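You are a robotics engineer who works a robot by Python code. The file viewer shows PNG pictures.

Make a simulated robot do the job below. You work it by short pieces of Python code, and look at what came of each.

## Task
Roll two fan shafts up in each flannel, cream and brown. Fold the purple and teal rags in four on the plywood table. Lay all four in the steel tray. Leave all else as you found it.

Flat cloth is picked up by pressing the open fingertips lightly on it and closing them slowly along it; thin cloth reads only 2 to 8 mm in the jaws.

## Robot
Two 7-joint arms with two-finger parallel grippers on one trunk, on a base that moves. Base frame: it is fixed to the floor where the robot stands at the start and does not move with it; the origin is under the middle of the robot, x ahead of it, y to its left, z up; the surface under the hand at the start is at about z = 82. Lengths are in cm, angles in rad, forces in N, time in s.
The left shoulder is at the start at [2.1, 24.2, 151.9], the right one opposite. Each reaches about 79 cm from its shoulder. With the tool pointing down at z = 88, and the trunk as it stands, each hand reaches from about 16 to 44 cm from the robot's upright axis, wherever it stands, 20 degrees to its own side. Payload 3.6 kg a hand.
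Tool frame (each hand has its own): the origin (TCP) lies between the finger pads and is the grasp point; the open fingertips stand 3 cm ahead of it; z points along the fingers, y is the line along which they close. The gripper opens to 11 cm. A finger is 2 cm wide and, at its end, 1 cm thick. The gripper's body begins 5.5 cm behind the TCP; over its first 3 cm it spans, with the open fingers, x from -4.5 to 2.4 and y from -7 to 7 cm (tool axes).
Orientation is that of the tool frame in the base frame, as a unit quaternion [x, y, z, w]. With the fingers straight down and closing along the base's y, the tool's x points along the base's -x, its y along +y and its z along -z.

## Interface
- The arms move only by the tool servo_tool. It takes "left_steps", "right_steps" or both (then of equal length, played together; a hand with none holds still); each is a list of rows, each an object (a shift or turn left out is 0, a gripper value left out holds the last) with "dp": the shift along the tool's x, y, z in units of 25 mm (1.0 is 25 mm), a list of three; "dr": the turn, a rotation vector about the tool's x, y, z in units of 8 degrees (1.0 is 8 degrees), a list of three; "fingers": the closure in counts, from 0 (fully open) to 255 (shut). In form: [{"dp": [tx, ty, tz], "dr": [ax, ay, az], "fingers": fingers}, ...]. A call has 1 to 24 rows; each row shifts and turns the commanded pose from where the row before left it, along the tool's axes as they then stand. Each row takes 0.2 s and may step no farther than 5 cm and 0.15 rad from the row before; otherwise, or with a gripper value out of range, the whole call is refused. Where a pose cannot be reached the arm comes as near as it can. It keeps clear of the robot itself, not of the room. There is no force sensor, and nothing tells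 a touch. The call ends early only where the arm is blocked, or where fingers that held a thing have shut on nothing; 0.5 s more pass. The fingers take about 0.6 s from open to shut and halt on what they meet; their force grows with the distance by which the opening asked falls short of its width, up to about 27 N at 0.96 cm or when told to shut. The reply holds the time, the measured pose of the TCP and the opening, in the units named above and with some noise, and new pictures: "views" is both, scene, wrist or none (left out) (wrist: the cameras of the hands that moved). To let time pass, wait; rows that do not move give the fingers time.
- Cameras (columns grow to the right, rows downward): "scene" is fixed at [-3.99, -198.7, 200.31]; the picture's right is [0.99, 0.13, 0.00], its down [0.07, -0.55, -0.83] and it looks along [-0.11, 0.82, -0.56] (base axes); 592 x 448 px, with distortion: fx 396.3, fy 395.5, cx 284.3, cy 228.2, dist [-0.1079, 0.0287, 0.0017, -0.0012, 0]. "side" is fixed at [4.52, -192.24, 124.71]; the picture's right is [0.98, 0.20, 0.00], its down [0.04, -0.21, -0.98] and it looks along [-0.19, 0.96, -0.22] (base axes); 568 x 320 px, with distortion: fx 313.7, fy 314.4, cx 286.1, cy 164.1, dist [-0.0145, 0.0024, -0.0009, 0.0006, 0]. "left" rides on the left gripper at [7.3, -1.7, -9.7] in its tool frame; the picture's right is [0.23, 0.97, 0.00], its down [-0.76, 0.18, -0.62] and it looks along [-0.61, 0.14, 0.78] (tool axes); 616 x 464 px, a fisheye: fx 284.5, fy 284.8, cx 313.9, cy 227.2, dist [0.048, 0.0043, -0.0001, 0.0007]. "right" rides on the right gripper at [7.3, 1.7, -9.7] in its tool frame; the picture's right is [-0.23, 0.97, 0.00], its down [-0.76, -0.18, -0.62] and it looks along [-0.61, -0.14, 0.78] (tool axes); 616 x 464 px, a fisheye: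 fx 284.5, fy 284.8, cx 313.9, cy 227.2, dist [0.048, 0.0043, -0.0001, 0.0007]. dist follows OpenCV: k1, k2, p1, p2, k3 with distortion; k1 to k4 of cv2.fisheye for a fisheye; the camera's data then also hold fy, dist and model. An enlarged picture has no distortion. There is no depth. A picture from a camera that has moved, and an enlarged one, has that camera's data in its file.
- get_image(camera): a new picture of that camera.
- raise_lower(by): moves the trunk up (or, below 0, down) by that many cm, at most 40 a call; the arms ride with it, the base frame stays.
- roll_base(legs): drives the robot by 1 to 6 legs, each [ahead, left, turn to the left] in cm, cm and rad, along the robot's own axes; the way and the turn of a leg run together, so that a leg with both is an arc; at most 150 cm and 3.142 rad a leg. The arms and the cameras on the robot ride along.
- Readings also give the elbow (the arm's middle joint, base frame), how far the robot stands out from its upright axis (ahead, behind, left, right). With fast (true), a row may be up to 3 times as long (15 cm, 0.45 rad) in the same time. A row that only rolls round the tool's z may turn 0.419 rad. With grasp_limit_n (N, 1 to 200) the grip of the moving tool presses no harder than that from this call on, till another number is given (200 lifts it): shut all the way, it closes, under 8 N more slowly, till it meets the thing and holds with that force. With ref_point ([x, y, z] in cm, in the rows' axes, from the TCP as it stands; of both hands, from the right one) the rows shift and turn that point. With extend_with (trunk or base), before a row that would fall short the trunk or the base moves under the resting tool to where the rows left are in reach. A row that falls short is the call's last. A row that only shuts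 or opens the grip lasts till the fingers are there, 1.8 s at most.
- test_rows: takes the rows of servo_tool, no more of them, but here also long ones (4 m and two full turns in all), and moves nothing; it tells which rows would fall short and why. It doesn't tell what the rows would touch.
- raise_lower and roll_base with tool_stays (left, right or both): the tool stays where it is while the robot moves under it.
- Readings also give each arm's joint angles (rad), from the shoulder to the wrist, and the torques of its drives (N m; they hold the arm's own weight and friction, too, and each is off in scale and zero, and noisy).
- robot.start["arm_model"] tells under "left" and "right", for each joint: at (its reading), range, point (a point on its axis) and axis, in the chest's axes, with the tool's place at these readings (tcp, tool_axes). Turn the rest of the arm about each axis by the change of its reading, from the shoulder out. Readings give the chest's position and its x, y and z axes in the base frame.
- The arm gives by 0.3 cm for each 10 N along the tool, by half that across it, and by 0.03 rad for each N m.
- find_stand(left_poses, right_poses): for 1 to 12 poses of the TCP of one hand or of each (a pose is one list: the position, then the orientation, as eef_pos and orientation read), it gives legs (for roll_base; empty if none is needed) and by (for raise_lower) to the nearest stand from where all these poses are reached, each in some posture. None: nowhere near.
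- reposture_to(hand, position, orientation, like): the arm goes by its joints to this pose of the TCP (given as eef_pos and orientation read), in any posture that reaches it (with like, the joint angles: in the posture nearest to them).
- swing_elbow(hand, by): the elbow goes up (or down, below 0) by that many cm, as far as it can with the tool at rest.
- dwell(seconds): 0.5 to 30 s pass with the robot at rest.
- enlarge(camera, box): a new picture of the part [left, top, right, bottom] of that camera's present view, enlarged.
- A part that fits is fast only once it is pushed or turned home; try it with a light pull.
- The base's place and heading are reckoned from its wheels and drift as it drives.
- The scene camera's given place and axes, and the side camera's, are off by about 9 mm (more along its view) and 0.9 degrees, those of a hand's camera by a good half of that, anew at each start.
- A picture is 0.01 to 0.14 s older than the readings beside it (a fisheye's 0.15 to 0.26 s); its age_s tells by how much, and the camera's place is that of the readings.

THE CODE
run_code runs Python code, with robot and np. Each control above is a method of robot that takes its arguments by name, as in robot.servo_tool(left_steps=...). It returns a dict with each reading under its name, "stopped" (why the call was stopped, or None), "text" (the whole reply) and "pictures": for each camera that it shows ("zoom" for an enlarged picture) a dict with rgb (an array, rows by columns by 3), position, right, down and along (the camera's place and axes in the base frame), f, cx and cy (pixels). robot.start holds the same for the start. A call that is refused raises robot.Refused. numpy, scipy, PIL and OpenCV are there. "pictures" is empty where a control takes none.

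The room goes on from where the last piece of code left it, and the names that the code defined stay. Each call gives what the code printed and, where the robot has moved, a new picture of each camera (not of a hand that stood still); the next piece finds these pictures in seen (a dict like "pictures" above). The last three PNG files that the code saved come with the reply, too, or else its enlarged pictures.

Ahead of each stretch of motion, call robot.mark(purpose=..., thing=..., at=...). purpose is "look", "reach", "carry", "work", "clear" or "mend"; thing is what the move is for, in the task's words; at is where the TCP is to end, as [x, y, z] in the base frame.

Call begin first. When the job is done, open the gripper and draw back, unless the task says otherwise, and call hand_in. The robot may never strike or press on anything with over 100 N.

Request:
begin()

```text
The code runs in /workdir/runs/start0.
time_s: 0.0
left_eef_pos: [34.41, 5.74, 106.85]
left_orientation: [0.0, 1.0, 0.004, -0.001]
left_grip_width: 11.0
left_joint angles: [0.169, -0.082, -0.525, 1.63, 0.845, -2.295, 1.37]
left_joint torques: [7.23, -6.31, 0.2, 4.53, -0.06, 0.01, 0.02]
left_elbow: [9.69, 20.2, 121.79]
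right_eef_pos: [36.97, -18.73, 108.79]
right_orientation: [0.001, 1.0, 0.003, 0.004]
right_grip_width: 11.0
right_joint angles: [1.395, 0.613, -2.154, 1.772, -2.215, 1.098, -2.117]
right_joint torques: [13.44, 2.13, 5.22, 1.69, 0.0, 0.1, 0.02]
right_elbow: [28.3, -40.11, 145.49]
trunk travel left (down, up): [-63.2, 13.1]
robot x, y, heading: [0.36, -0.04, -0.004]
stands out: [42.0, 27.0, 30.0, 48.0]
chest position: [0.2, -0.01, 151.91]
chest axes: [[1.0, 0.0, -0.0044], [0.0, 1.0, 0.0001], [0.0044, -0.0001, 1.0]]
at 0 s; pictures: scene, right, left, side
```

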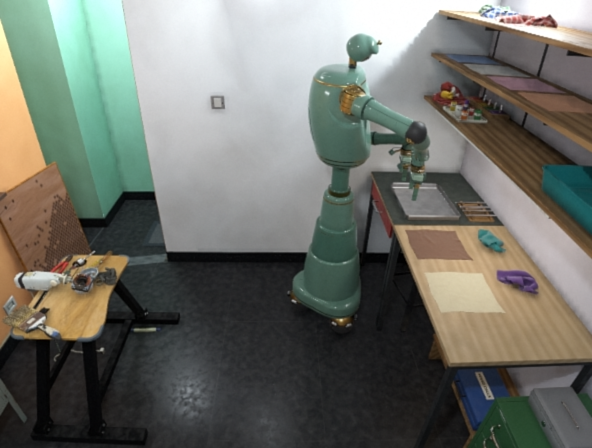

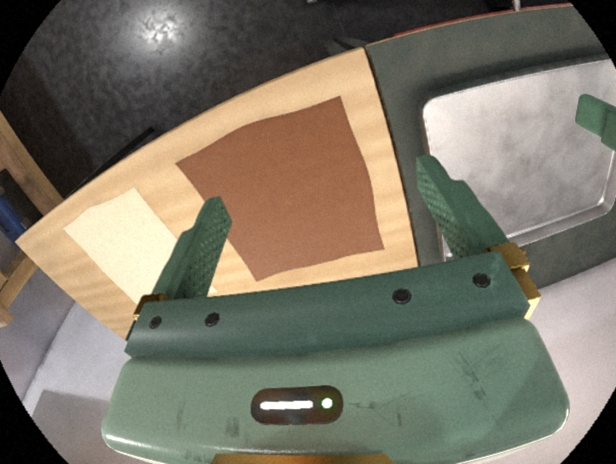

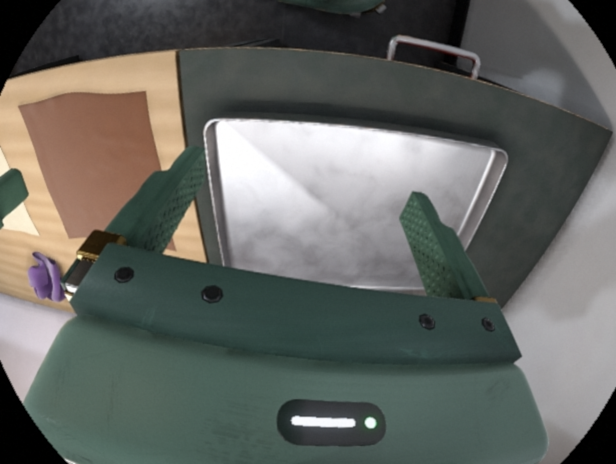

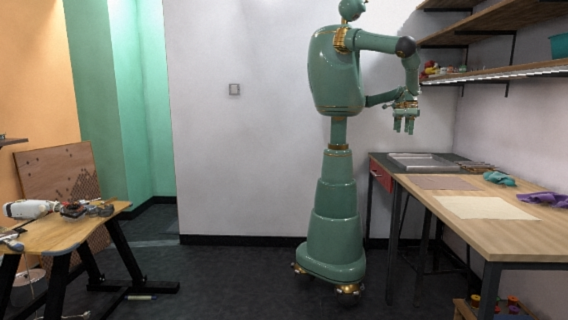

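```python
import pprint
print({k:v for k,v in robot.start.items() if k not in('pictures','text')})
for c,p in robot.start['pictures'].items():
    print(c,{k:v for k,v in p.items() if k!='rgb'})
z1=robot.enlarge(camera='scene',box=[370,160,520,260])
z2=robot.enlarge(camera='scene',box=[390,215,560,335])
z3=robot.enlarge(camera='scene',box=[445,190,510,235])
print({k:v for k,v in z1['pictures']['zoom'].items() if k!='rgb'}, z1['pictures']['zoom']['rgb'].shape)
```

```text
{'stopped': None, 'time_s': 0.0, 'left_eef_pos': [34.41, 5.74, 106.85], 'left_orientation': [0.0, 1.0, 0.004, -0.001], 'left_grip_width': 11.0, 'left_joint angles': [0.169, -0.082, -0.525, 1.63, 0.845, -2.295, 1.37], 'left_joint torques': [7.23, -6.31, 0.2, 4.53, -0.06, 0.01, 0.02], 'left_elbow': [9.69, 20.2, 121.79], 'right_eef_pos': [36.97, -18.73, 108.79], 'right_orientation': [0.001, 1.0, 0.003, 0.004], 'right_grip_width': 11.0, 'right_joint angles': [1.395, 0.613, -2.154, 1.772, -2.215, 1.098, -2.117], 'right_joint torques': [13.44, 2.13, 5.22, 1.69, 0.0, 0.1, 0.02], 'right_elbow': [28.3, -40.11, 145.49], 'trunk travel left (down, up)': [-63.2, 13.1], 'robot x, y, heading': [0.36, -0.04, -0.004], 'stands out': [42.0, 27.0, 30.0, 48.0], 'chest position': [0.2, -0.01, 151.91], 'chest axes': [[1.0, 0.0, -0.0044], [0.0, 1.0, 0.0001], [0.0044, -0.0001, 1.0]], 'arm_model': {'left': {'at': [0.16912, -0.08221, -0.52465, 1.63031, 0.84439, -2.29458, 1.36991], 'range': [[-1.15192, 2.96706], [-0.40143, 2.56563], [-2.56563, 2.56563], [0.03491, 2.51327], [-2.86234, 2.86234], [-2.86234, 2.86234], [-3.00197, 3.00197]], 'point': [[1.95, 17.38, 0.02], [1.95, 24.19, 0.02], [3.52, 23.42, -9.17], [9.66, 20.17, -30.08], [17.99, 15.29, -30.66], [34.33, 5.63, -25.86], [34.34, 5.67, -31.36]], 'axis': [[0.0, -1.0, 0.0001],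 [0.9857, 0.0, 0.1686], [-0.168, 0.0821, 0.9824], [-0.5057, -0.8626, -0.0144], [-0.8347, 0.4934, -0.2446], [-0.8495, -0.177, 0.4969], [-0.0023, -0.0074, 1.0]], 'slides': [False, False, False, False, False, False, False], 'tcp': [34.38, 5.77, -44.86], 'tool_axes': [[-1.0, -0.0006, -0.0023], [-0.0006, 1.0, 0.0074], [0.0023, 0.0074, -1.0]]}, 'right': {'at': [1.39382, 0.61296, -2.15426, 1.77116, -2.21517, 1.09746, -2.11761], 'range': [[-1.15192, 2.96706], [-0.40143, 2.56563], [-2.56563, 2.56563], [0.03491, 2.51327], [-2.86234, 2.86234], [-2.86234, 2.86234], [-3.00197, 3.00197]], 'point': [[1.95, -17.35, 0.03], [1.95, -24.16, 0.03], [9.49, -29.54, -1.32], [28.17, -40.11, -6.28], [32.6, -34.14, -12.46], [36.68, -18.8, -23.93], [36.75, -18.77, -29.43]], 'axis': [[0.0, -1.0, 0.0001], [-0.1758, -0.0001, -0.9844], [0.8052, -0.5753, -0.1437], [0.4587, 0.4507, 0.7658], [0.208, 0.7834, -0.5857], [-0.7326, 0.4536, -0.5075], [0.0128, 0.0047, -0.9999]], 'slides': [False, False, False, False, False, False, False], 'tcp': [36.92, -18.71, -42.92], 'tool_axes': [[-0.9999, 0.0013, -0.0128], [0.0012, 1.0, 0.0047], [0.0128, 0.0047, -0.9999]]}}}
scene {'position': array([  -3.99, -198.7 ,  200.31]), 'right': array([0.9918, 0.1277, 0.    ]), 'down': array([ 0.0708, -0.5505, -0.8319]), 'along': array([-0.1062,  0.825 , -0.555 ]), 'f': 396.3, 'cx': 284.3, 'cy': 228.2, 'fy': 395.5, 'dist': array([-0.1079,  0.0287,  0.0017, -0.0012,  0.    ]), 'model': 'radial', 'age_s': 0.092}
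right {'position': array([ 29.65, -17.21, 118.44]), 'right': array([0.2283, 0.9735, 0.0072]), 'down': array([ 0.7557, -0.1819,  0.6291]), 'along': array([ 0.6138, -0.1382, -0.7772]), 'f': 284.5, 'cx': 313.9, 'cy': 227.2, 'fy': 284.8, 'dist': array([ 0.048 ,  0.0043, -0.0001,  0.0007]), 'model': 'fisheye', 'age_s': 0.195}
left {'position': array([ 27.19,   3.95, 116.56]), 'right': array([-0.228 ,  0.9737,  0.008 ]), 'down': array([0.7623, 0.1734, 0.6234]), 'along': array([ 0.6057,  0.1482, -0.7818]), 'f': 284.5, 'cx': 313.9, 'cy': 227.2, 'fy': 284.8, 'dist': array([ 0.048 ,  0.0043, -0.0001,  0.0007]), 'model': 'fisheye', 'age_s': 0.191}
side {'position': array([   4.52, -192.24,  124.71]), 'right': array([0.9805, 0.1968, 0.    ]), 'down': array([ 0.0428, -0.2131, -0.9761]), 'along': array([-0.192 ,  0.957 , -0.2174]), 'f': 313.7, 'cx': 286.1, 'cy': 164.1, 'fy': 314.4, 'dist': array([-0.0145,  0.0024, -0.0009,  0.0006,  0.    ]), 'model': 'radial', 'age_s': 0.097}
{'position': array([  -3.99, -198.7 ,  200.31]), 'right': array([0.9918, 0.1277, 0.    ]), 'down': array([ 0.0708, -0.5505, -0.8319]), 'along': array([-0.1062,  0.825 , -0.555 ]), 'f': 1465.4, 'cx': -318.9, 'cy': 296.9, 'age_s': 0.092} (450, 592, 3)
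at 0 s; pictures: 002_zoom.png, 003_zoom.png, 004_zoom.png
```

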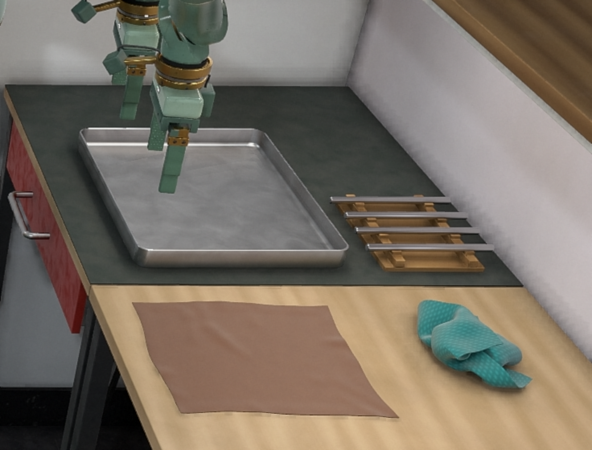

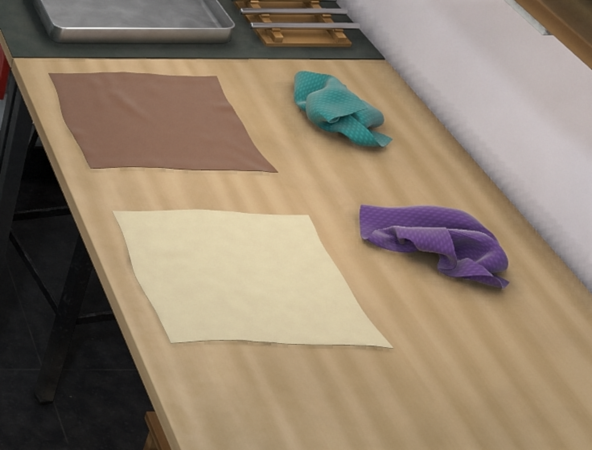

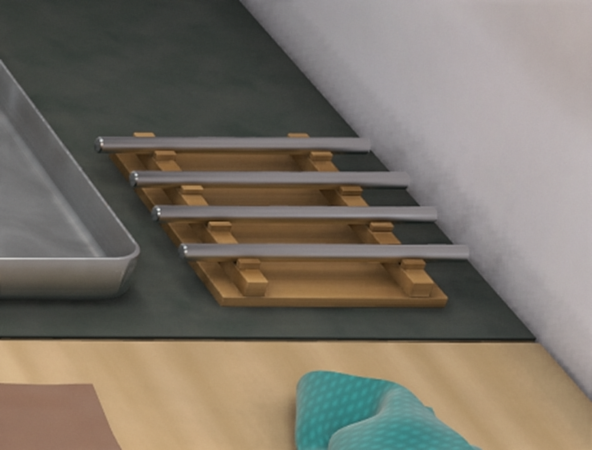

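```python
import cv2, numpy as np
from PIL import Image
from scipy.spatial.transform import Rotation as Rot
np.set_printoptions(precision=2,suppress=True,linewidth=150)
def proj(p,P):
    P=np.atleast_2d(np.array(P,float))
    d=P-np.array(p['position'])
    x=d@np.array(p['right']);y=d@np.array(p['down']);z=d@np.array(p['along'])
    f=p['f'];fy=p.get('fy',f);m=p.get('model')
    if m=='fisheye':
        r=np.hypot(x,y);th=np.arctan2(r,z);k=p['dist']
        td=th*(1+k[0]*th**2+k[1]*th**4+k[2]*th**6+k[3]*th**8)
        s=td/np.maximum(r,1e-9);a=x*s;b=y*s
    else:
        a=x/z;b=y/z
        if m=='radial':
            k1,k2,p1,p2,k3=p['dist'];r2=a*a+b*b;g=1+k1*r2+k2*r2**2+k3*r2**3
            a,b=a*g+2*p1*a*b+p2*(r2+2*a*a),b*g+p1*(r2+2*b*b)+2*p2*a*b
        a=np.where(z>0,a,1e3)
    return np.stack([p['cx']+f*a,p['cy']+fy*b],1)
def ray(p,uv):
    uv=np.atleast_2d(np.array(uv,float));f=p['f'];fy=p.get('fy',f);m=p.get('model')
    a=(uv[:,0]-p['cx'])/f;b=(uv[:,1]-p['cy'])/fy
    if m=='fisheye':
        td=np.hypot(a,b);th=td.copy();k=p['dist']
        for _ in range(20): th=td/(1+k[0]*th**2+k[1]*th**4+k[2]*th**6+k[3]*th**8)
        s=np.sin(th)/np.maximum(td,1e-9);v=np.stack([a*s,b*s,np.cos(th)],1)
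    else:
        if m=='radial':
            k1,k2,p1,p2,k3=p['dist'];a0,b0=a.copy(),b.copy()
            for _ in range(30):
                r2=a*a+b*b;g=1+k1*r2+k2*r2**2+k3*r2**3
                a,b=(a0-2*p1*a*b-p2*(r2+2*a*a))/g,(b0-p1*(r2+2*b*b)-2*p2*a*b)/g
        v=np.stack([a,b,np.ones_like(a)],1)
    v=v@np.array([p['right'],p['down'],p['along']])
    return v/np.linalg.norm(v,axis=1,keepdims=True)
def onz(p,uv,z):
    v=ray(p,uv);o=np.array(p['position']);return o+v*((z-o[2])/v[:,2])[:,None]
def tri(lst):
    A=np.zeros((3,3));b=np.zeros(3);L=[]
    for p,uv in lst:
        v=ray(p,uv)[0];o=np.array(p['position']);M=np.eye(3)-np.outer(v,v);A+=M;b+=M@o;L.append((M,o))
    X=np.linalg.solve(A,b);return X,[round(float(np.linalg.norm(M@(X-o))),2) for M,o in L]
def ortho(p,x0,x1,y0,y1,z,s=10,grid=5,name=None):
    # picture up = +x, picture left = +y
    xs=np.arange(x1,x0,-1/s);ys=np.arange(y1,y0,-1/s)
    X,Y=np.meshgrid(xs,ys,indexing='ij')
    uv=proj(p,np.stack([X.ravel(),Y.ravel(),np.full(X.size,z)],1)).reshape(X.shape+(2,)).astype(np.float32)
    im=cv2.remap(np.ascontiguousarray(p['rgb']),uv[...,0],uv[...,1],cv2.INTER_CUBIC)
    if grid:
        ov=im.copy()
        for x in np.arange(np.ceil(x0/grid)*grid,x1,grid):
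            r=int(round((x1-x)*s));cv2.line(ov,(0,r),(im.shape[1],r),(0,0,255),1)
        for y in np.arange(np.ceil(y0/grid)*grid,y1,grid):
            c=int(round((y1-y)*s));cv2.line(ov,(c,0),(c,im.shape[0]),(0,0,255),1)
        im=cv2.addWeighted(ov,.3,im,.7,0)
        for x in np.arange(np.ceil(x0/grid)*grid,x1,grid):
            r=int(round((x1-x)*s));cv2.putText(im,'%g'%x,(0,r-2),0,.38,(255,0,0),1)
        for y in np.arange(np.ceil(y0/grid)*grid,y1,grid):
            c=int(round((y1-y)*s));cv2.putText(im,'%g'%y,(c+1,10),0,.38,(255,0,0),1)
    if name: Image.fromarray(im).save(name)
    return im
def zoom(c,box): return robot.enlarge(camera=c,box=[int(b) for b in box])['pictures']['zoom']
def save(im,name,k=1):
    if isinstance(im,dict): im=im['rgb']
    if k!=1: im=cv2.resize(im,None,fx=k,fy=k,interpolation=cv2.INTER_CUBIC)
    Image.fromarray(im).save(name)
S0=robot.start['pictures']
ortho(S0['scene'],15,95,-115,40,82,s=7,name='a.png')
ortho(S0['right'],15,95,-115,40,82,s=7,name='b.png')
ortho(S0['left'],15,95,-115,40,82,s=7,name='c.png');
```

```text
at 0 s; pictures: a.png, b.png, c.png
```

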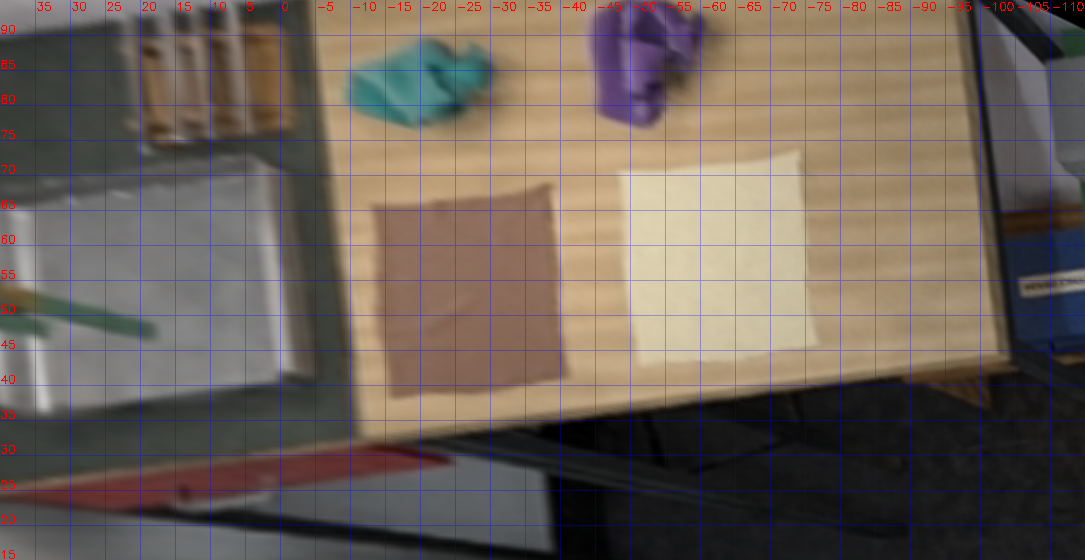

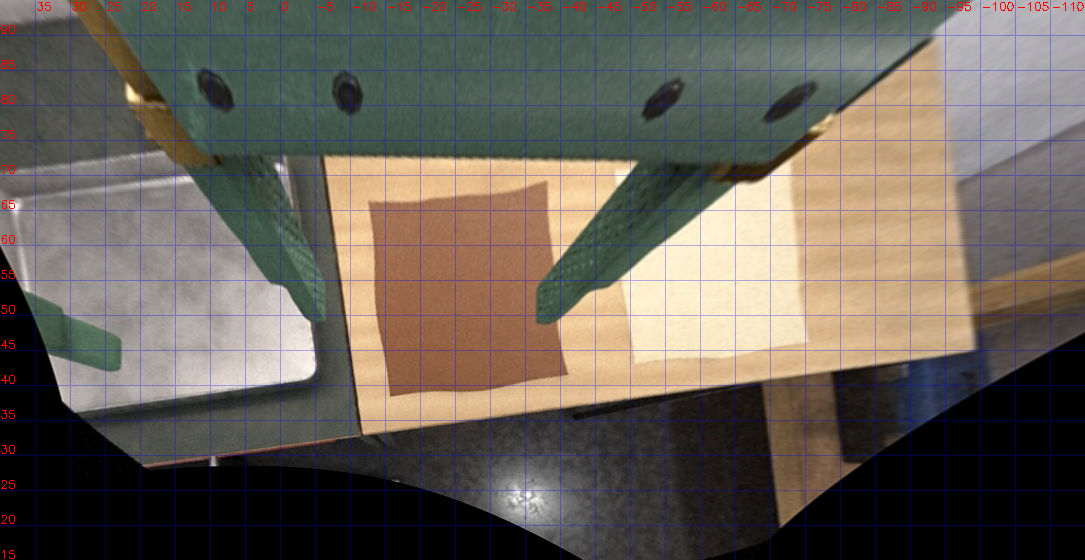

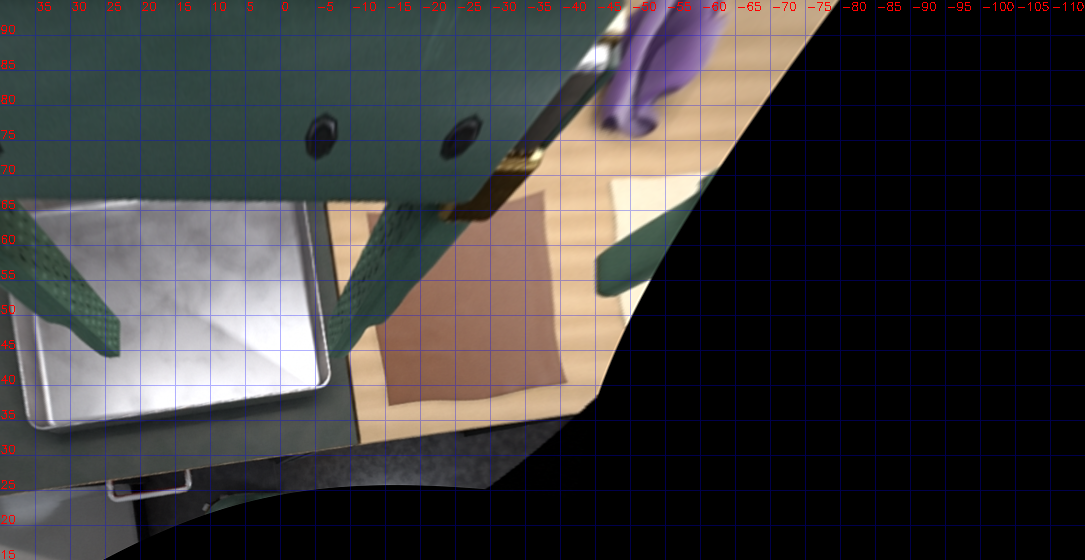

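```python
zt=zoom('scene',[468,220,518,258])
zp=zoom('scene',[485,258,549,306])
zs=zoom('side',[340,0,568,171])
```

```text
at 0 s; pictures: 005_zoom.png, 006_zoom.png, 007_zoom.png
```

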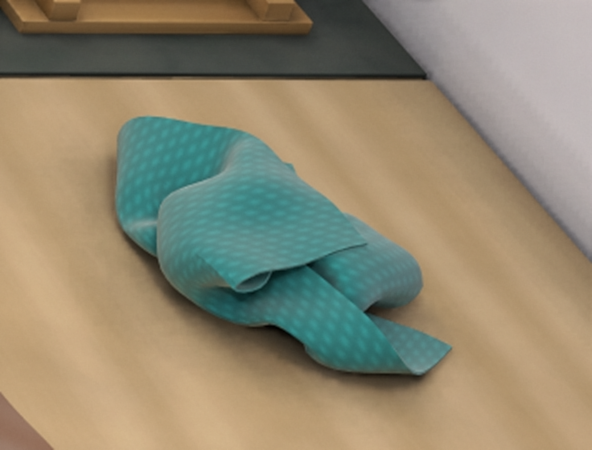

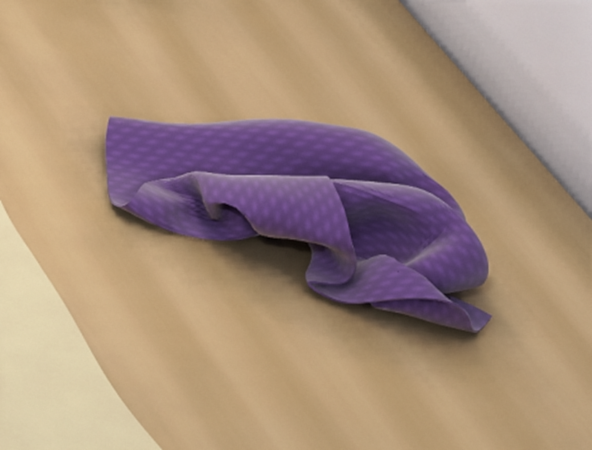

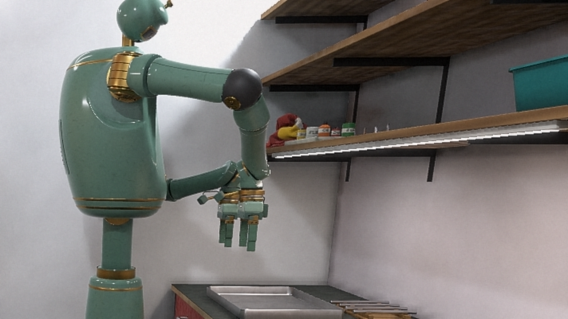

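```python
zs2=zoom('side',[440,140,520,200])
zs3=zoom('side',[490,165,568,223])
zs4=zoom('side',[280,140,568,320])
```

```text
at 0 s; pictures: 008_zoom.png, 009_zoom.png, 010_zoom.png
```

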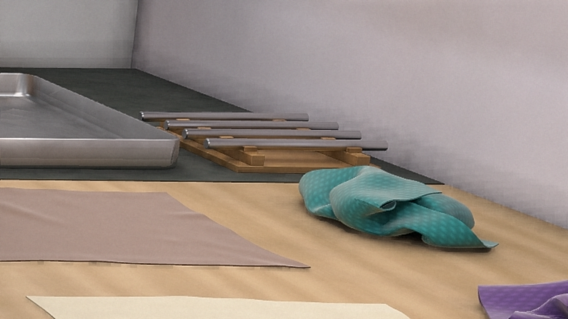

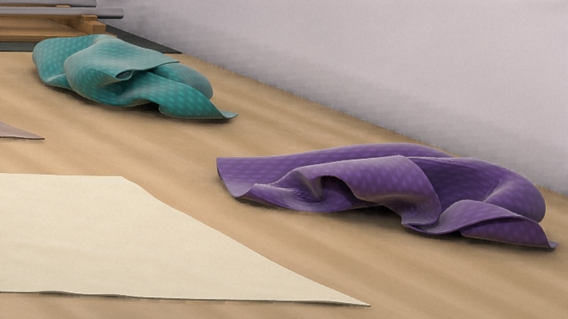

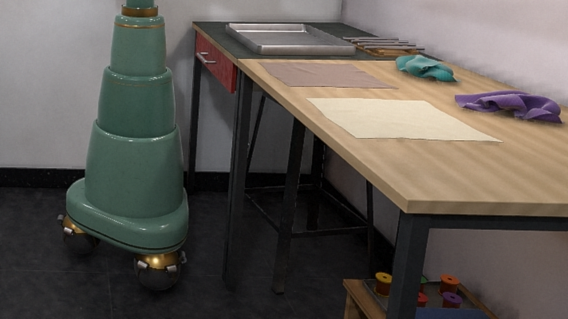

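```python
zA=zoom('scene',[400,0,592,145])
zB=zoom('scene',[410,80,592,260])
zC=zoom('scene',[410,260,592,398])
save(zA,'a.png',2);save(zB,'b.png',2);save(zC,'c.png',2)
print(robot.find_stand.__doc__)
```

```text
None
at 0 s; pictures: a.png, b.png, c.png
```

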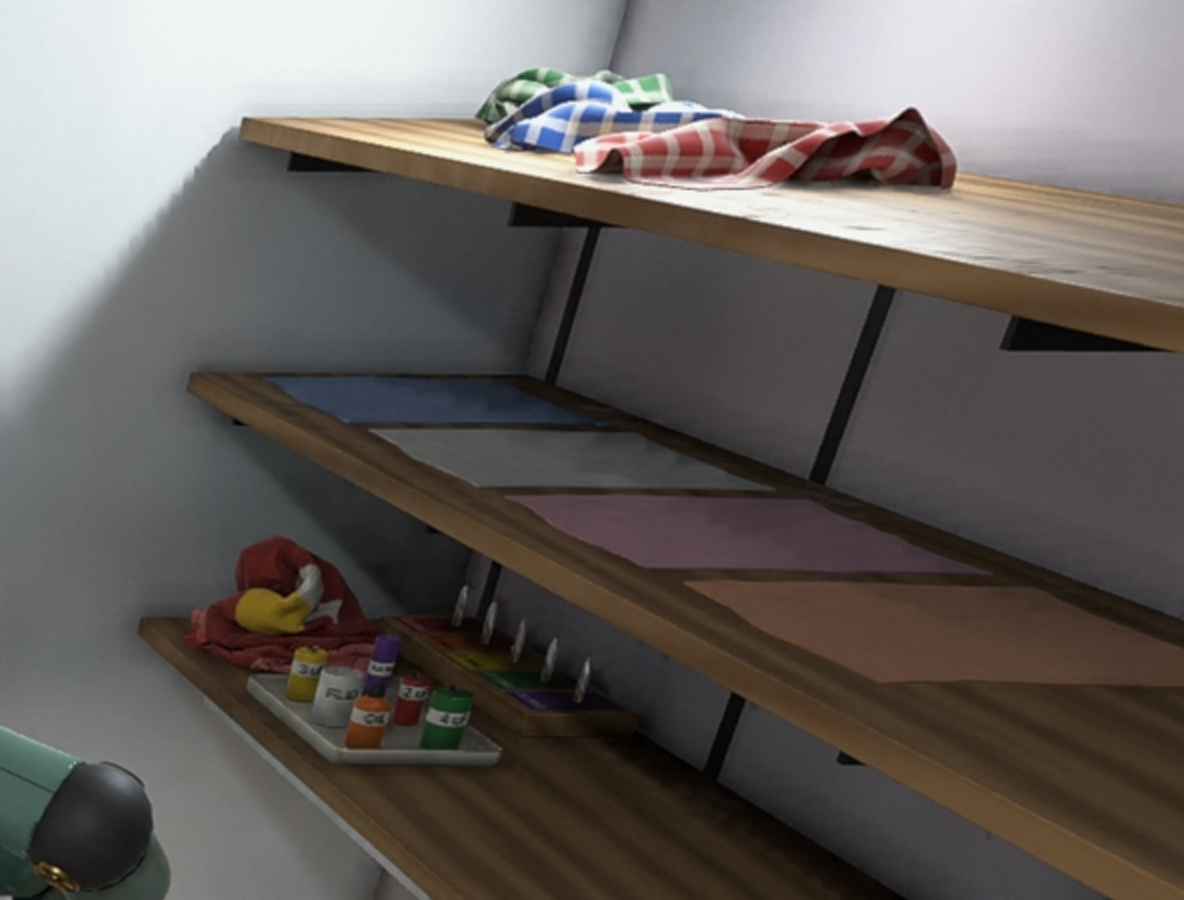

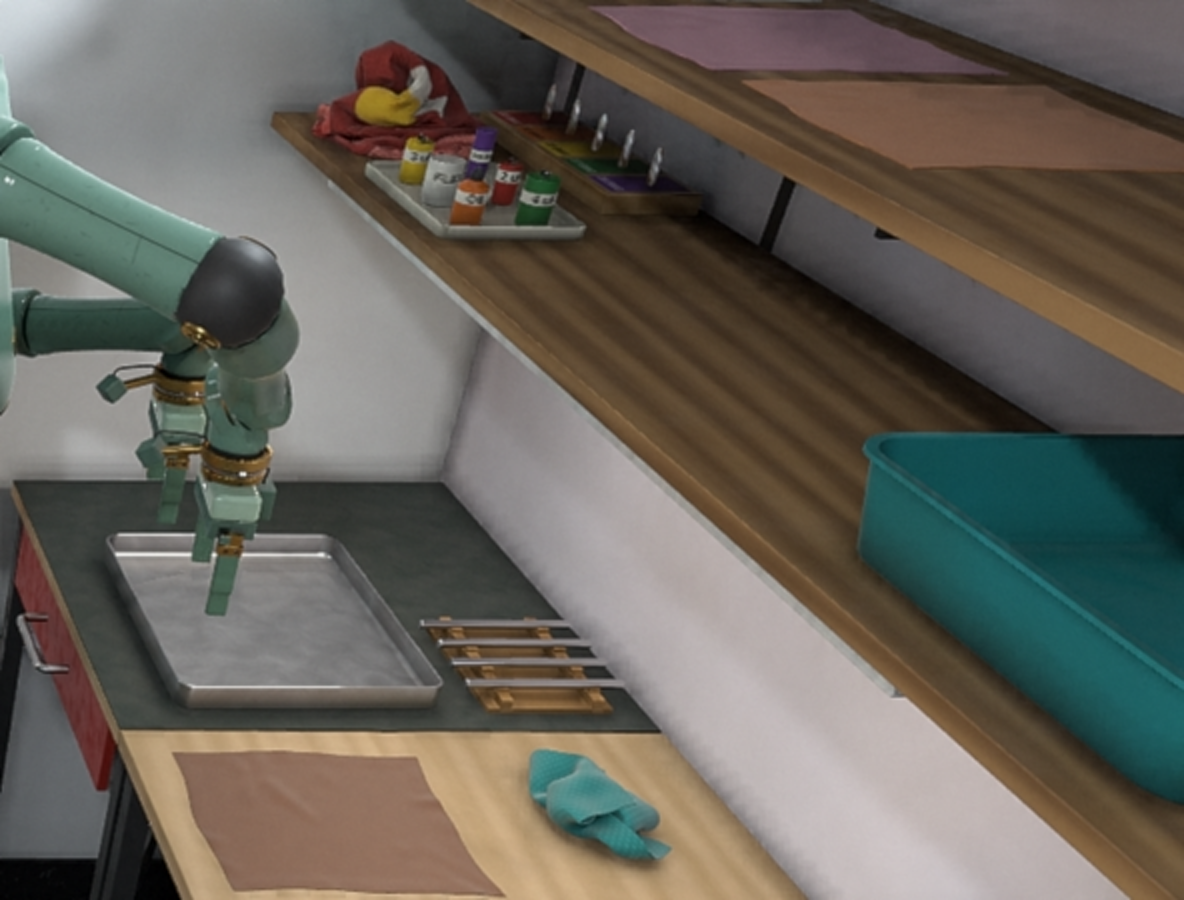

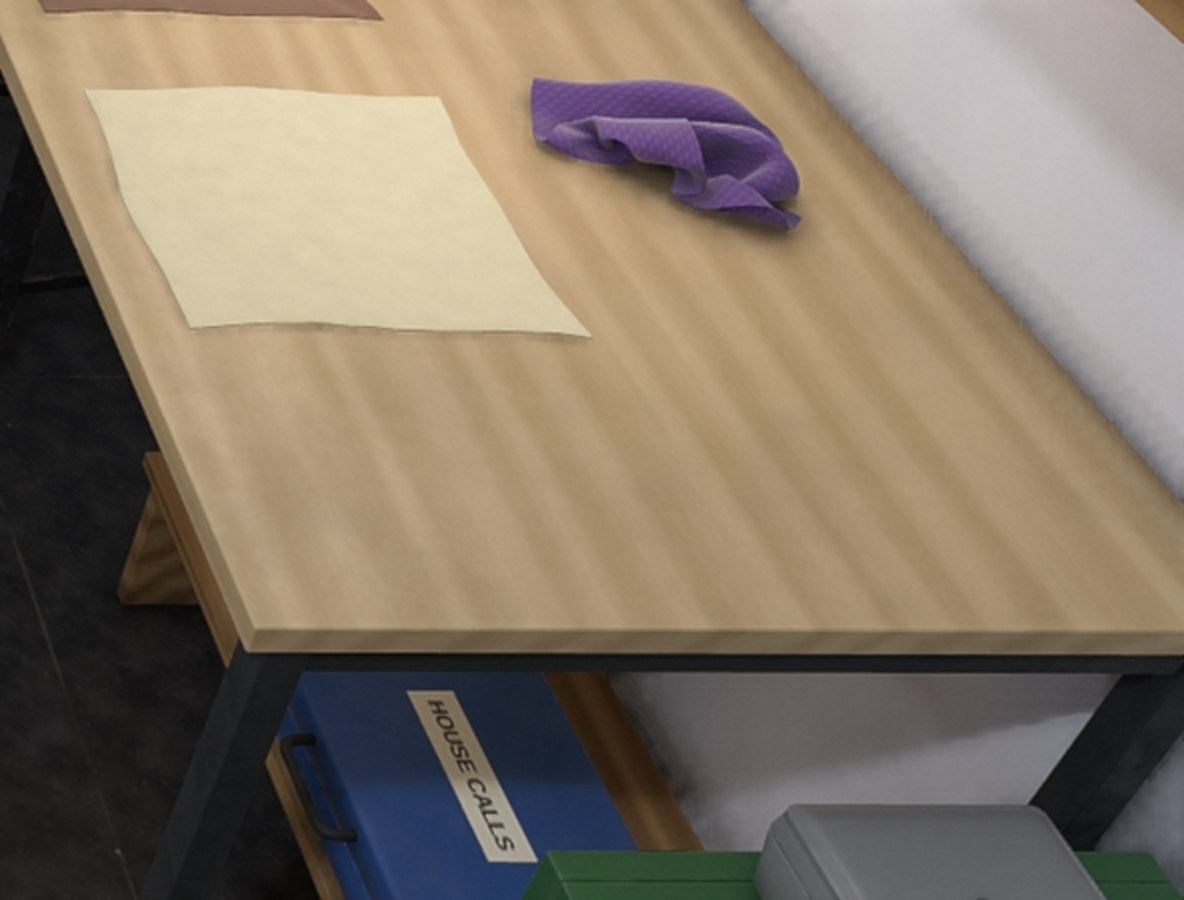

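```python
zD=zoom('side',[350,130,568,253]);save(zD,'a.png',2)
save(zs,'b.png',2)
save(S0['right'],'c.png',2)
```

```text
at 0 s; pictures: a.png, b.png, c.png
```

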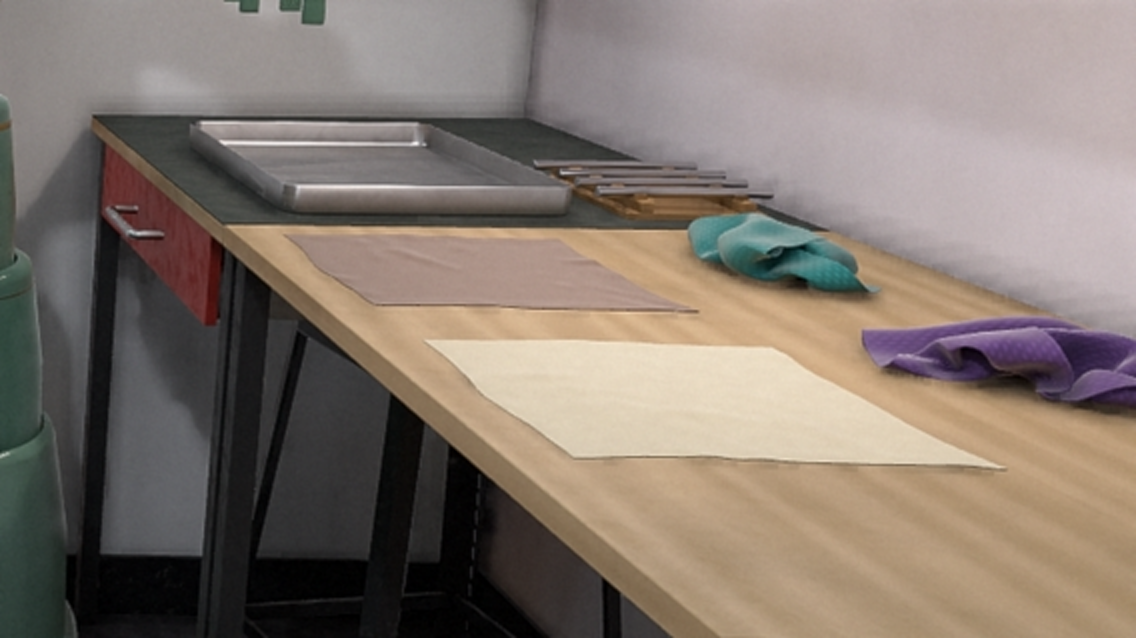

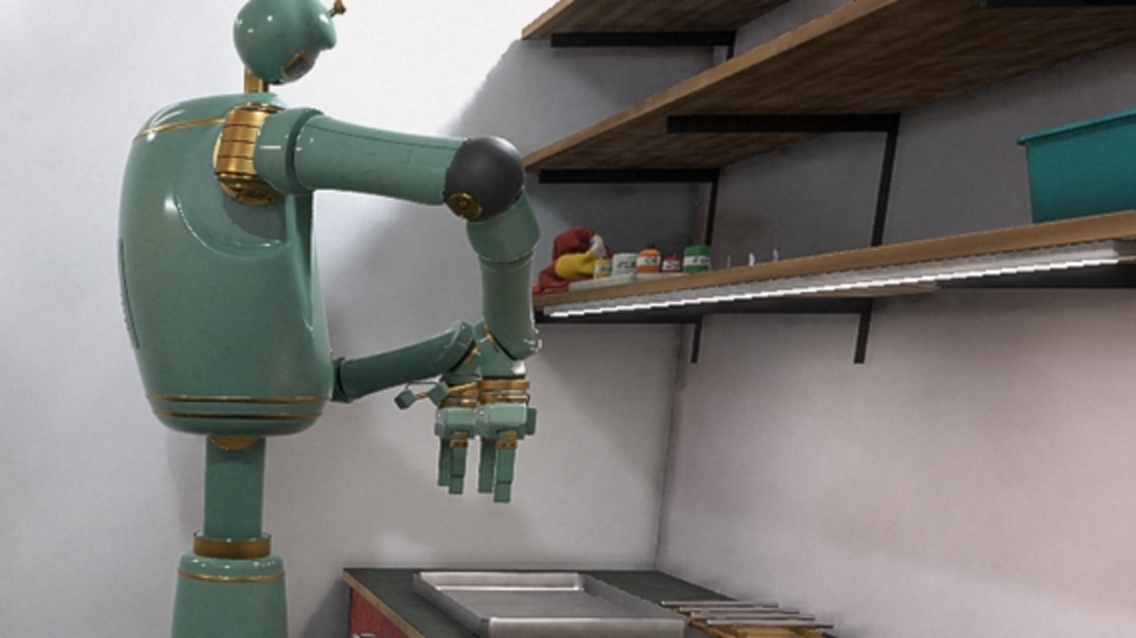

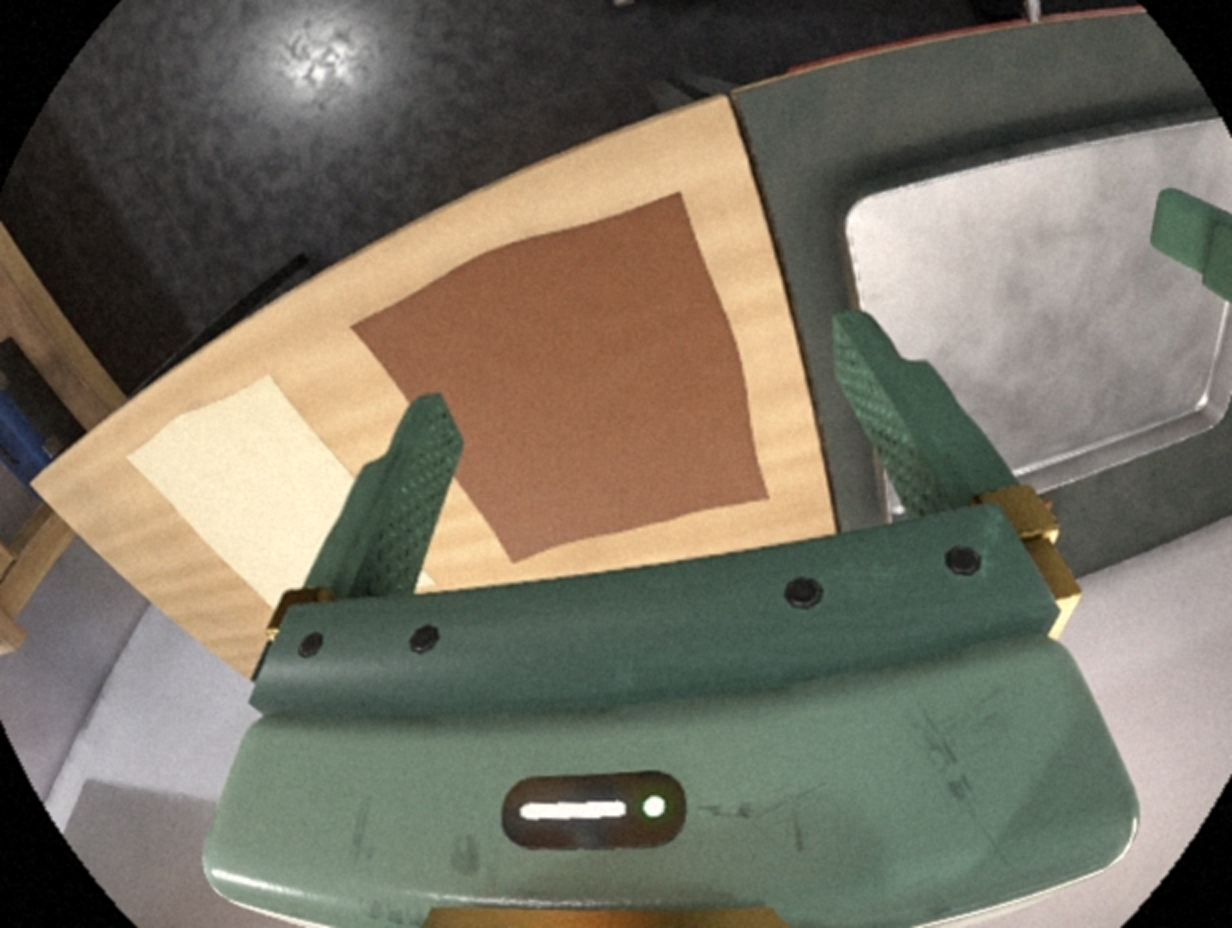

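```python
save(S0['left'],'a.png',2)
save(z3['pictures']['zoom'],'b.png',2)
save(zs2,'c.png',2)
```

```text
at 0 s; pictures: a.png, b.png, c.png
```

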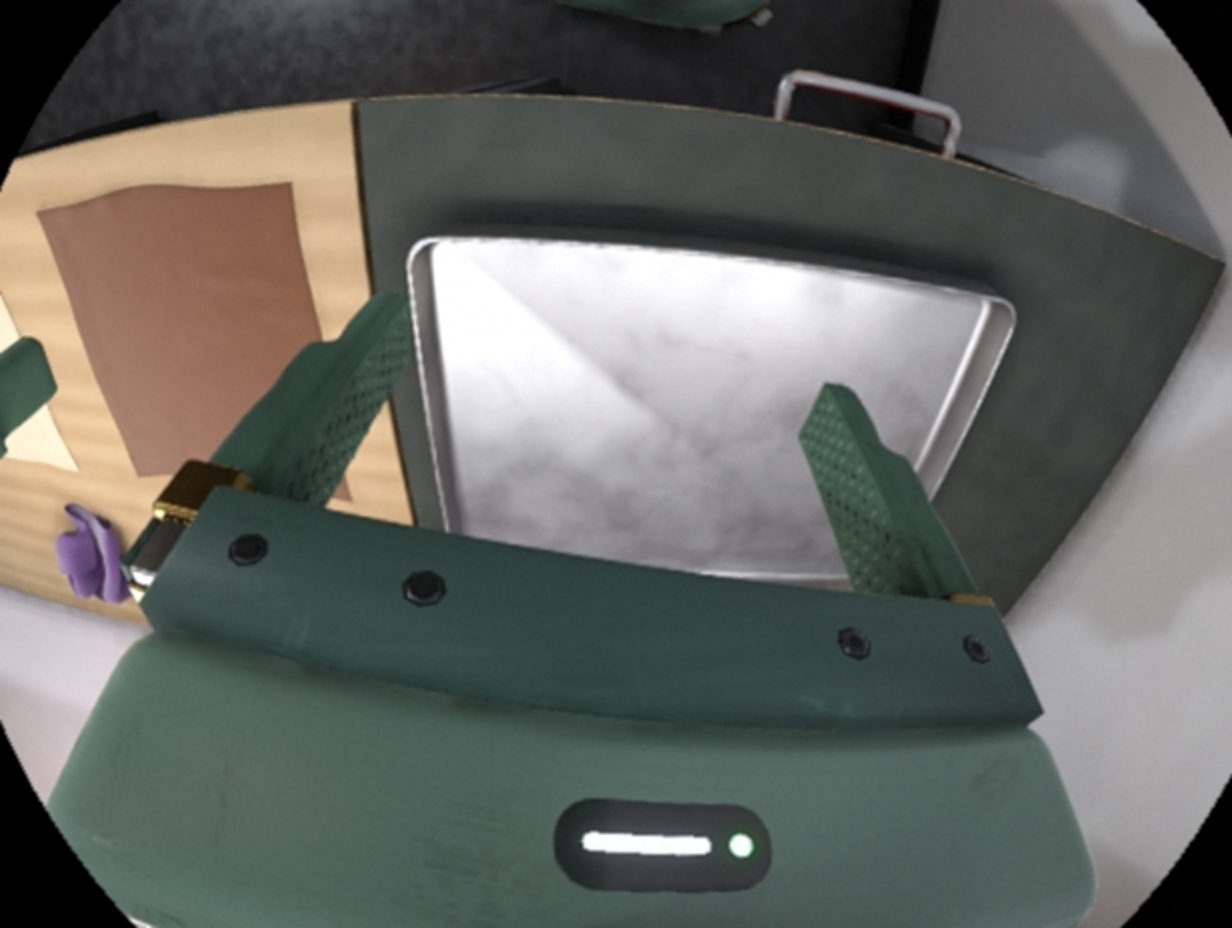

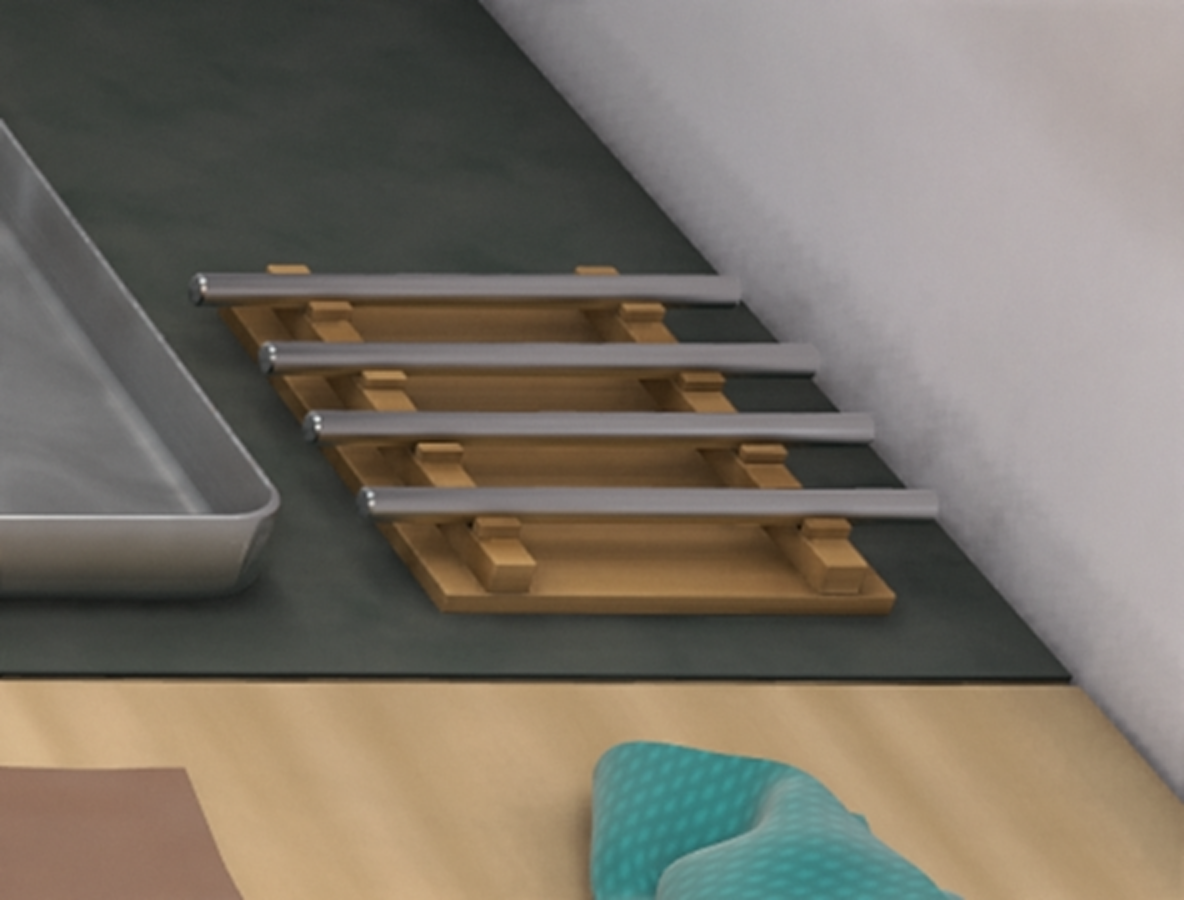

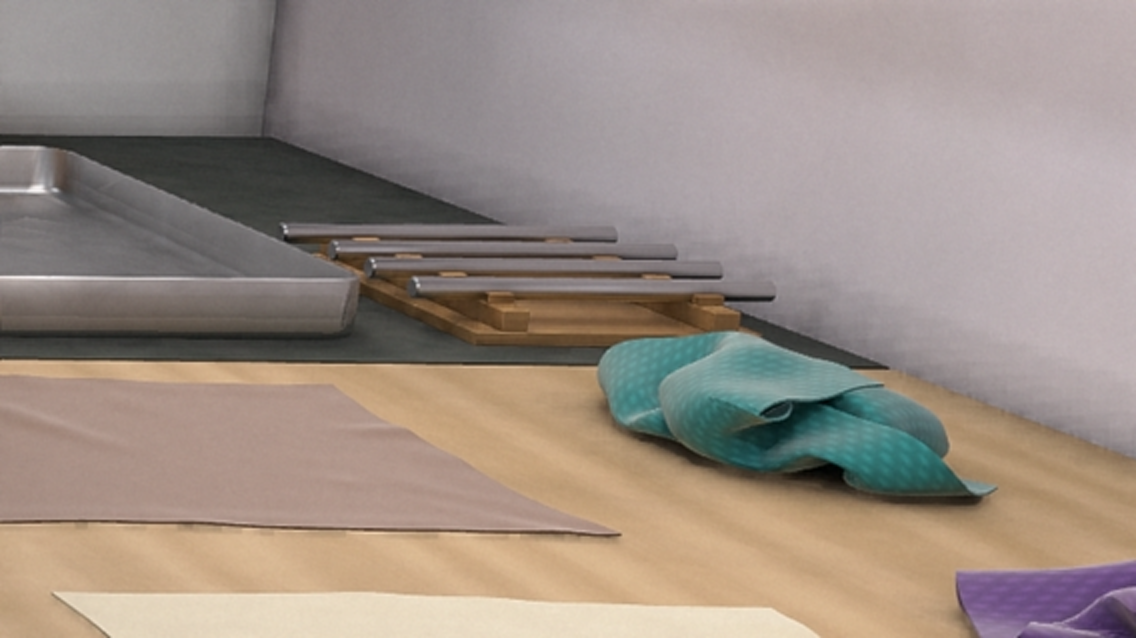

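```python
from scipy.optimize import least_squares
A0=0.128
def h2(u,v): return ((u-.5)/2,(v-.5)/2)
zr=z3['pictures']['zoom']
R0,L0=S0['right'],S0['left']
obs={ 'B1':[('scene',zB,h2(174,751)),('side',zD,h2(285,235)),('right',R0,h2(682,192)),('left',L0,h2(291,182))],
'B2':[('scene',zB,h2(417,758)),('side',zD,h2(560,239)),('right',R0,h2(768,497)),('left',L0,h2(352,502))],
'B3':[('scene',zB,h2(505,895)),('side',zD,h2(699,311)),('right',R0,h2(514,563)),('left',L0,h2(137,476))],
'B4':[('scene',zB,h2(233,889)),('side',zD,h2(374,304)),('right',R0,h2(351,326)),('left',L0,h2(38,212))],
'C1':[('scene',zC,h2(85,90)),('side',zD,h2(425,340)),('right',R0,h2(270,375))],
'C2':[('scene',zC,h2(441,97)),('side',zD,h2(775,347)),('right',R0,h2(436,585)),('left',L0,h2(79,471))],
'C3':[('scene',zC,h2(592,337)),('side',zD,h2(1006,468))],
'C4':[('scene',zC,h2(191,327)),('side',zD,h2(574,457)),('right',R0,h2(127,458))],
'T1':[('scene',zB,h2(122,730)),('side',zD,h2(226,225)),('right',R0,h2(727,95)),('left',L0,h2(352,101))],
'T2':[('scene',zC,h2(254,629)),('right',R0,h2(32,484)),('side',zs4,(410,200))],
'T3':[('scene',zr,h2(1072,685)),('side',zs2,h2(888,370))],
'T4':[('scene',zB,h2(13,482)),('side',zD,h2(93,116)),('left',L0,h2(1226,262))],
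'T5':[('scene',zB,h2(443,483)),('side',zD,h2(526,119))],
's1a':[('scene',zr,h2(366,502)),('side',zs2,h2(413,287))],'s1b':[('scene',zr,h2(935,504)),('side',zs2,h2(773,291))],
's2a':[('scene',zr,h2(311,427)),('side',zs2,h2(370,267))],'s2b':[('scene',zr,h2(871,428)),('side',zs2,h2(720,270))],
's3a':[('scene',zr,h2(267,358)),('side',zs2,h2(333,249))],'s3b':[('scene',zr,h2(816,359)),('side',zs2,h2(675,252))],
's4a':[('scene',zr,h2(197,289)),('side',zs2,h2(284,231))],'s4b':[('scene',zr,h2(738,290)),('side',zs2,h2(615,234))],
'rk1':[('scene',zr,h2(441,596)),('side',zs2,h2(473,333))],
'sh2':[('scene',zA,h2(190,374)),('side',zs,h2(524,160))],
'sh3':[('scene',zA,h2(243,118)),('side',zs,h2(524,28))],
'led':[('scene',zB,h2(893,696)),('side',zs,h2(1118,262))],
}
def pose(r,h): return np.array(r[h+'_eef_pos'],float),Rot.from_quat(r[h+'_orientation'])
pr,Rr=pose(robot.start,'right');pl,Rl=pose(robot.start,'left')
known=[('scene',zB,h2(216,612),pr+Rr.apply([0,-6.2,3])),('side',zs,h2(503,501),pr+Rr.apply([0,-6.2,3])),
('scene',zB,h2(167,521),pl+Rl.apply([0,-6.2,3])),('side',zs,h2(456,492),pl+Rl.apply([0,-6.2,3]))]
cams=['scene','side','right','left']
def corr(p,c6):
    q=dict(p);M=np.array([p['right'],p['down'],p['along']],float)
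    M2=Rot.from_rotvec(c6[3:]).as_matrix()@M
    q['position']=np.array(p['position'])+c6[:3]@M;q['right'],q['down'],q['along']=M2;return q
names=list(obs);X0=np.array([tri([(p,uv) for c,p,uv in obs[n]])[0] for n in names])
def res(x):
    C=x[:24].reshape(4,6);zt_=x[24];X=x[25:].reshape(-1,3);r=[]
    for n,Xn in zip(names,X):
        for c,p,uv in obs[n]:
            r+=list((proj(corr(p,C[cams.index(c)]),Xn)[0]-uv)/(0.8))
        if n[0] in 'BC': r.append((Xn[2]-zt_-.2)/.1)
        if n[0]=='T': r.append((Xn[2]-zt_)/.1)
    for c,p,uv,P in known: r+=list((proj(corr(p,C[cams.index(c)]),P)[0]-uv)/2.)
    for i in range(4):
        k=1 if i<2 else .7
        r+=list(C[i,:3]/(.6*k));r+=list(C[i,3:]/(.01*k))
    r.append((zt_-82)/.5)
    return np.array(r)
sol=least_squares(res,np.r_[np.zeros(24),82,X0.ravel()],loss='soft_l1')
CC=dict(zip(cams,sol.x[:24].reshape(4,6)));print({k:(v[:3],np.degrees(v[3:])) for k,v in CC.items()},sol.x[24],np.sqrt(np.mean(sol.fun**2)))
LM=dict(zip(names,sol.x[25:].reshape(-1,3)))
d=LM['T4']-LM['T2'];print('angle',np.arctan2(-d[0],d[1]))
RT=Rot.from_euler('z',A0)
for n in names: print(n,LM[n],RT.inv().apply(LM[n]))
```

```text
{'scene': (array([ 1.07,  0.4 , -0.64]), array([0.02, 0.51, 0.39])), 'side': (array([-0.47, -0.11,  1.6 ]), array([-0.26, -0.82, -0.2 ])), 'right': (array([-0.06, -0.4 , -0.83]), array([-0.14,  0.53,  0.36])), 'left': (array([-0.06,  0.16,  0.14]), array([0.14, 0.45, 0.25]))} 81.82126839691301 0.7232386553209003
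angle 0.14212936572951293
B1 [ 37.54 -15.83  82.03] [ 35.21 -20.49  82.03]
B2 [ 65.34 -12.88  81.99] [ 63.16 -21.11  81.99]
B3 [ 68.58 -38.46  82.06] [ 63.11 -46.9   82.06]
B4 [ 40.73 -41.44  82.07] [ 35.11 -46.3   82.07]
C1 [ 42.5  -51.43  81.98] [ 35.59 -56.44  81.98]
C2 [ 70.46 -48.44  82.02] [ 63.7  -57.03  82.02]
C3 [ 73.54 -74.12  82.04] [ 63.48 -82.9   82.04]
C4 [ 45.76 -77.08  82.02] [ 35.55 -82.29  82.02]
T1 [ 32.07 -11.86  81.82] [ 30.29 -15.86  81.82]
T2 [  44.94 -102.48   81.78] [  31.49 -107.38   81.78]
T3 [95.01 -3.69 81.83] [ 93.76 -15.78  81.83]
T4 [22.39 55.13 81.81] [29.24 51.82 81.81]
T5 [85.39 63.57 81.82] [92.81 52.15 81.82]
s1a [73.33  0.35 84.47] [72.77 -9.02 84.47]
s1b [92.01  2.87 84.46] [91.62 -8.9  84.46]
s2a [72.64  4.97 84.55] [72.68 -4.35 84.55]
s2b [91.32  7.49 84.58] [91.53 -4.23 84.58]
s3a [72.2   9.44 84.6 ] [72.81  0.15 84.6 ]
s3b [90.84 11.95 84.62] [91.62  0.26 84.62]
s4a [70.87 13.88 84.68] [72.06  4.72 84.68]
s4b [89.53 16.46 84.67] [90.89  4.9  84.67]
rk1 [75.54 -2.31 82.64] [ 74.62 -11.93  82.64]
sh2 [ 49.63  56.38 161.51] [ 56.42  49.58 161.51]
sh3 [ 50.01  57.82 185.06] [ 56.98  50.96 185.06]
led [ 71.22 -79.26 132.08] [ 60.52 -87.71 132.08]
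at 0 s; pictures: none, as the robot has not moved
```

```python
import time
A0=0.140;RT=Rot.from_euler('z',A0)
def toT(P): return RT.inv().apply(P)
def toB(P): return RT.apply(P)
def cam(p,name):
    # corrected camera, in the table frame
    q=corr(p,CC[name])
    for k in('position','right','down','along'): q[k]=toT(np.array(q[k],float))
    return q
for n in names: print(n,toT(LM[n]),end='; ')
zE=zoom('scene',[270,210,480,400]);save(zE,'a.png',2)
zF=zoom('side',[280,170,568,320]);save(zF,'b.png',2)
ortho(cam(S0['scene'],'scene'),-40,100,-120,60,0,s=6,grid=10,name='c.png');
```

```text
B1 [ 34.96 -20.92  82.03]; B2 [ 62.9  -21.87  81.99]; B3 [ 62.54 -47.65  82.06]; B4 [ 34.55 -46.72  82.07]; C1 [ 34.91 -56.86  81.98]; C2 [ 63.01 -57.79  82.02]; C3 [ 62.48 -83.66  82.04]; C4 [ 34.56 -82.71  82.02]; T1 [ 30.1  -16.22  81.82]; T2 [  30.2  -107.75   81.78]; T3 [ 93.56 -16.91  81.83]; T4 [29.86 51.46 81.81]; T5 [93.43 51.04 81.82]; s1a [72.66 -9.89 84.47]; s1b [ 91.51 -10.    84.46]; s2a [72.62 -5.22 84.55]; s2b [91.47 -5.33 84.58]; s3a [72.81 -0.72 84.6 ]; s3b [91.62 -0.84 84.62]; s4a [72.11  3.85 84.68]; s4b [90.95  3.81 84.67]; rk1 [ 74.48 -12.82  82.64]; sh2 [ 57.01  48.9  161.51]; sh3 [ 57.59  50.28 185.06]; led [ 59.46 -88.43 132.08];
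at 0 s; pictures: a.png, b.png, c.png
```

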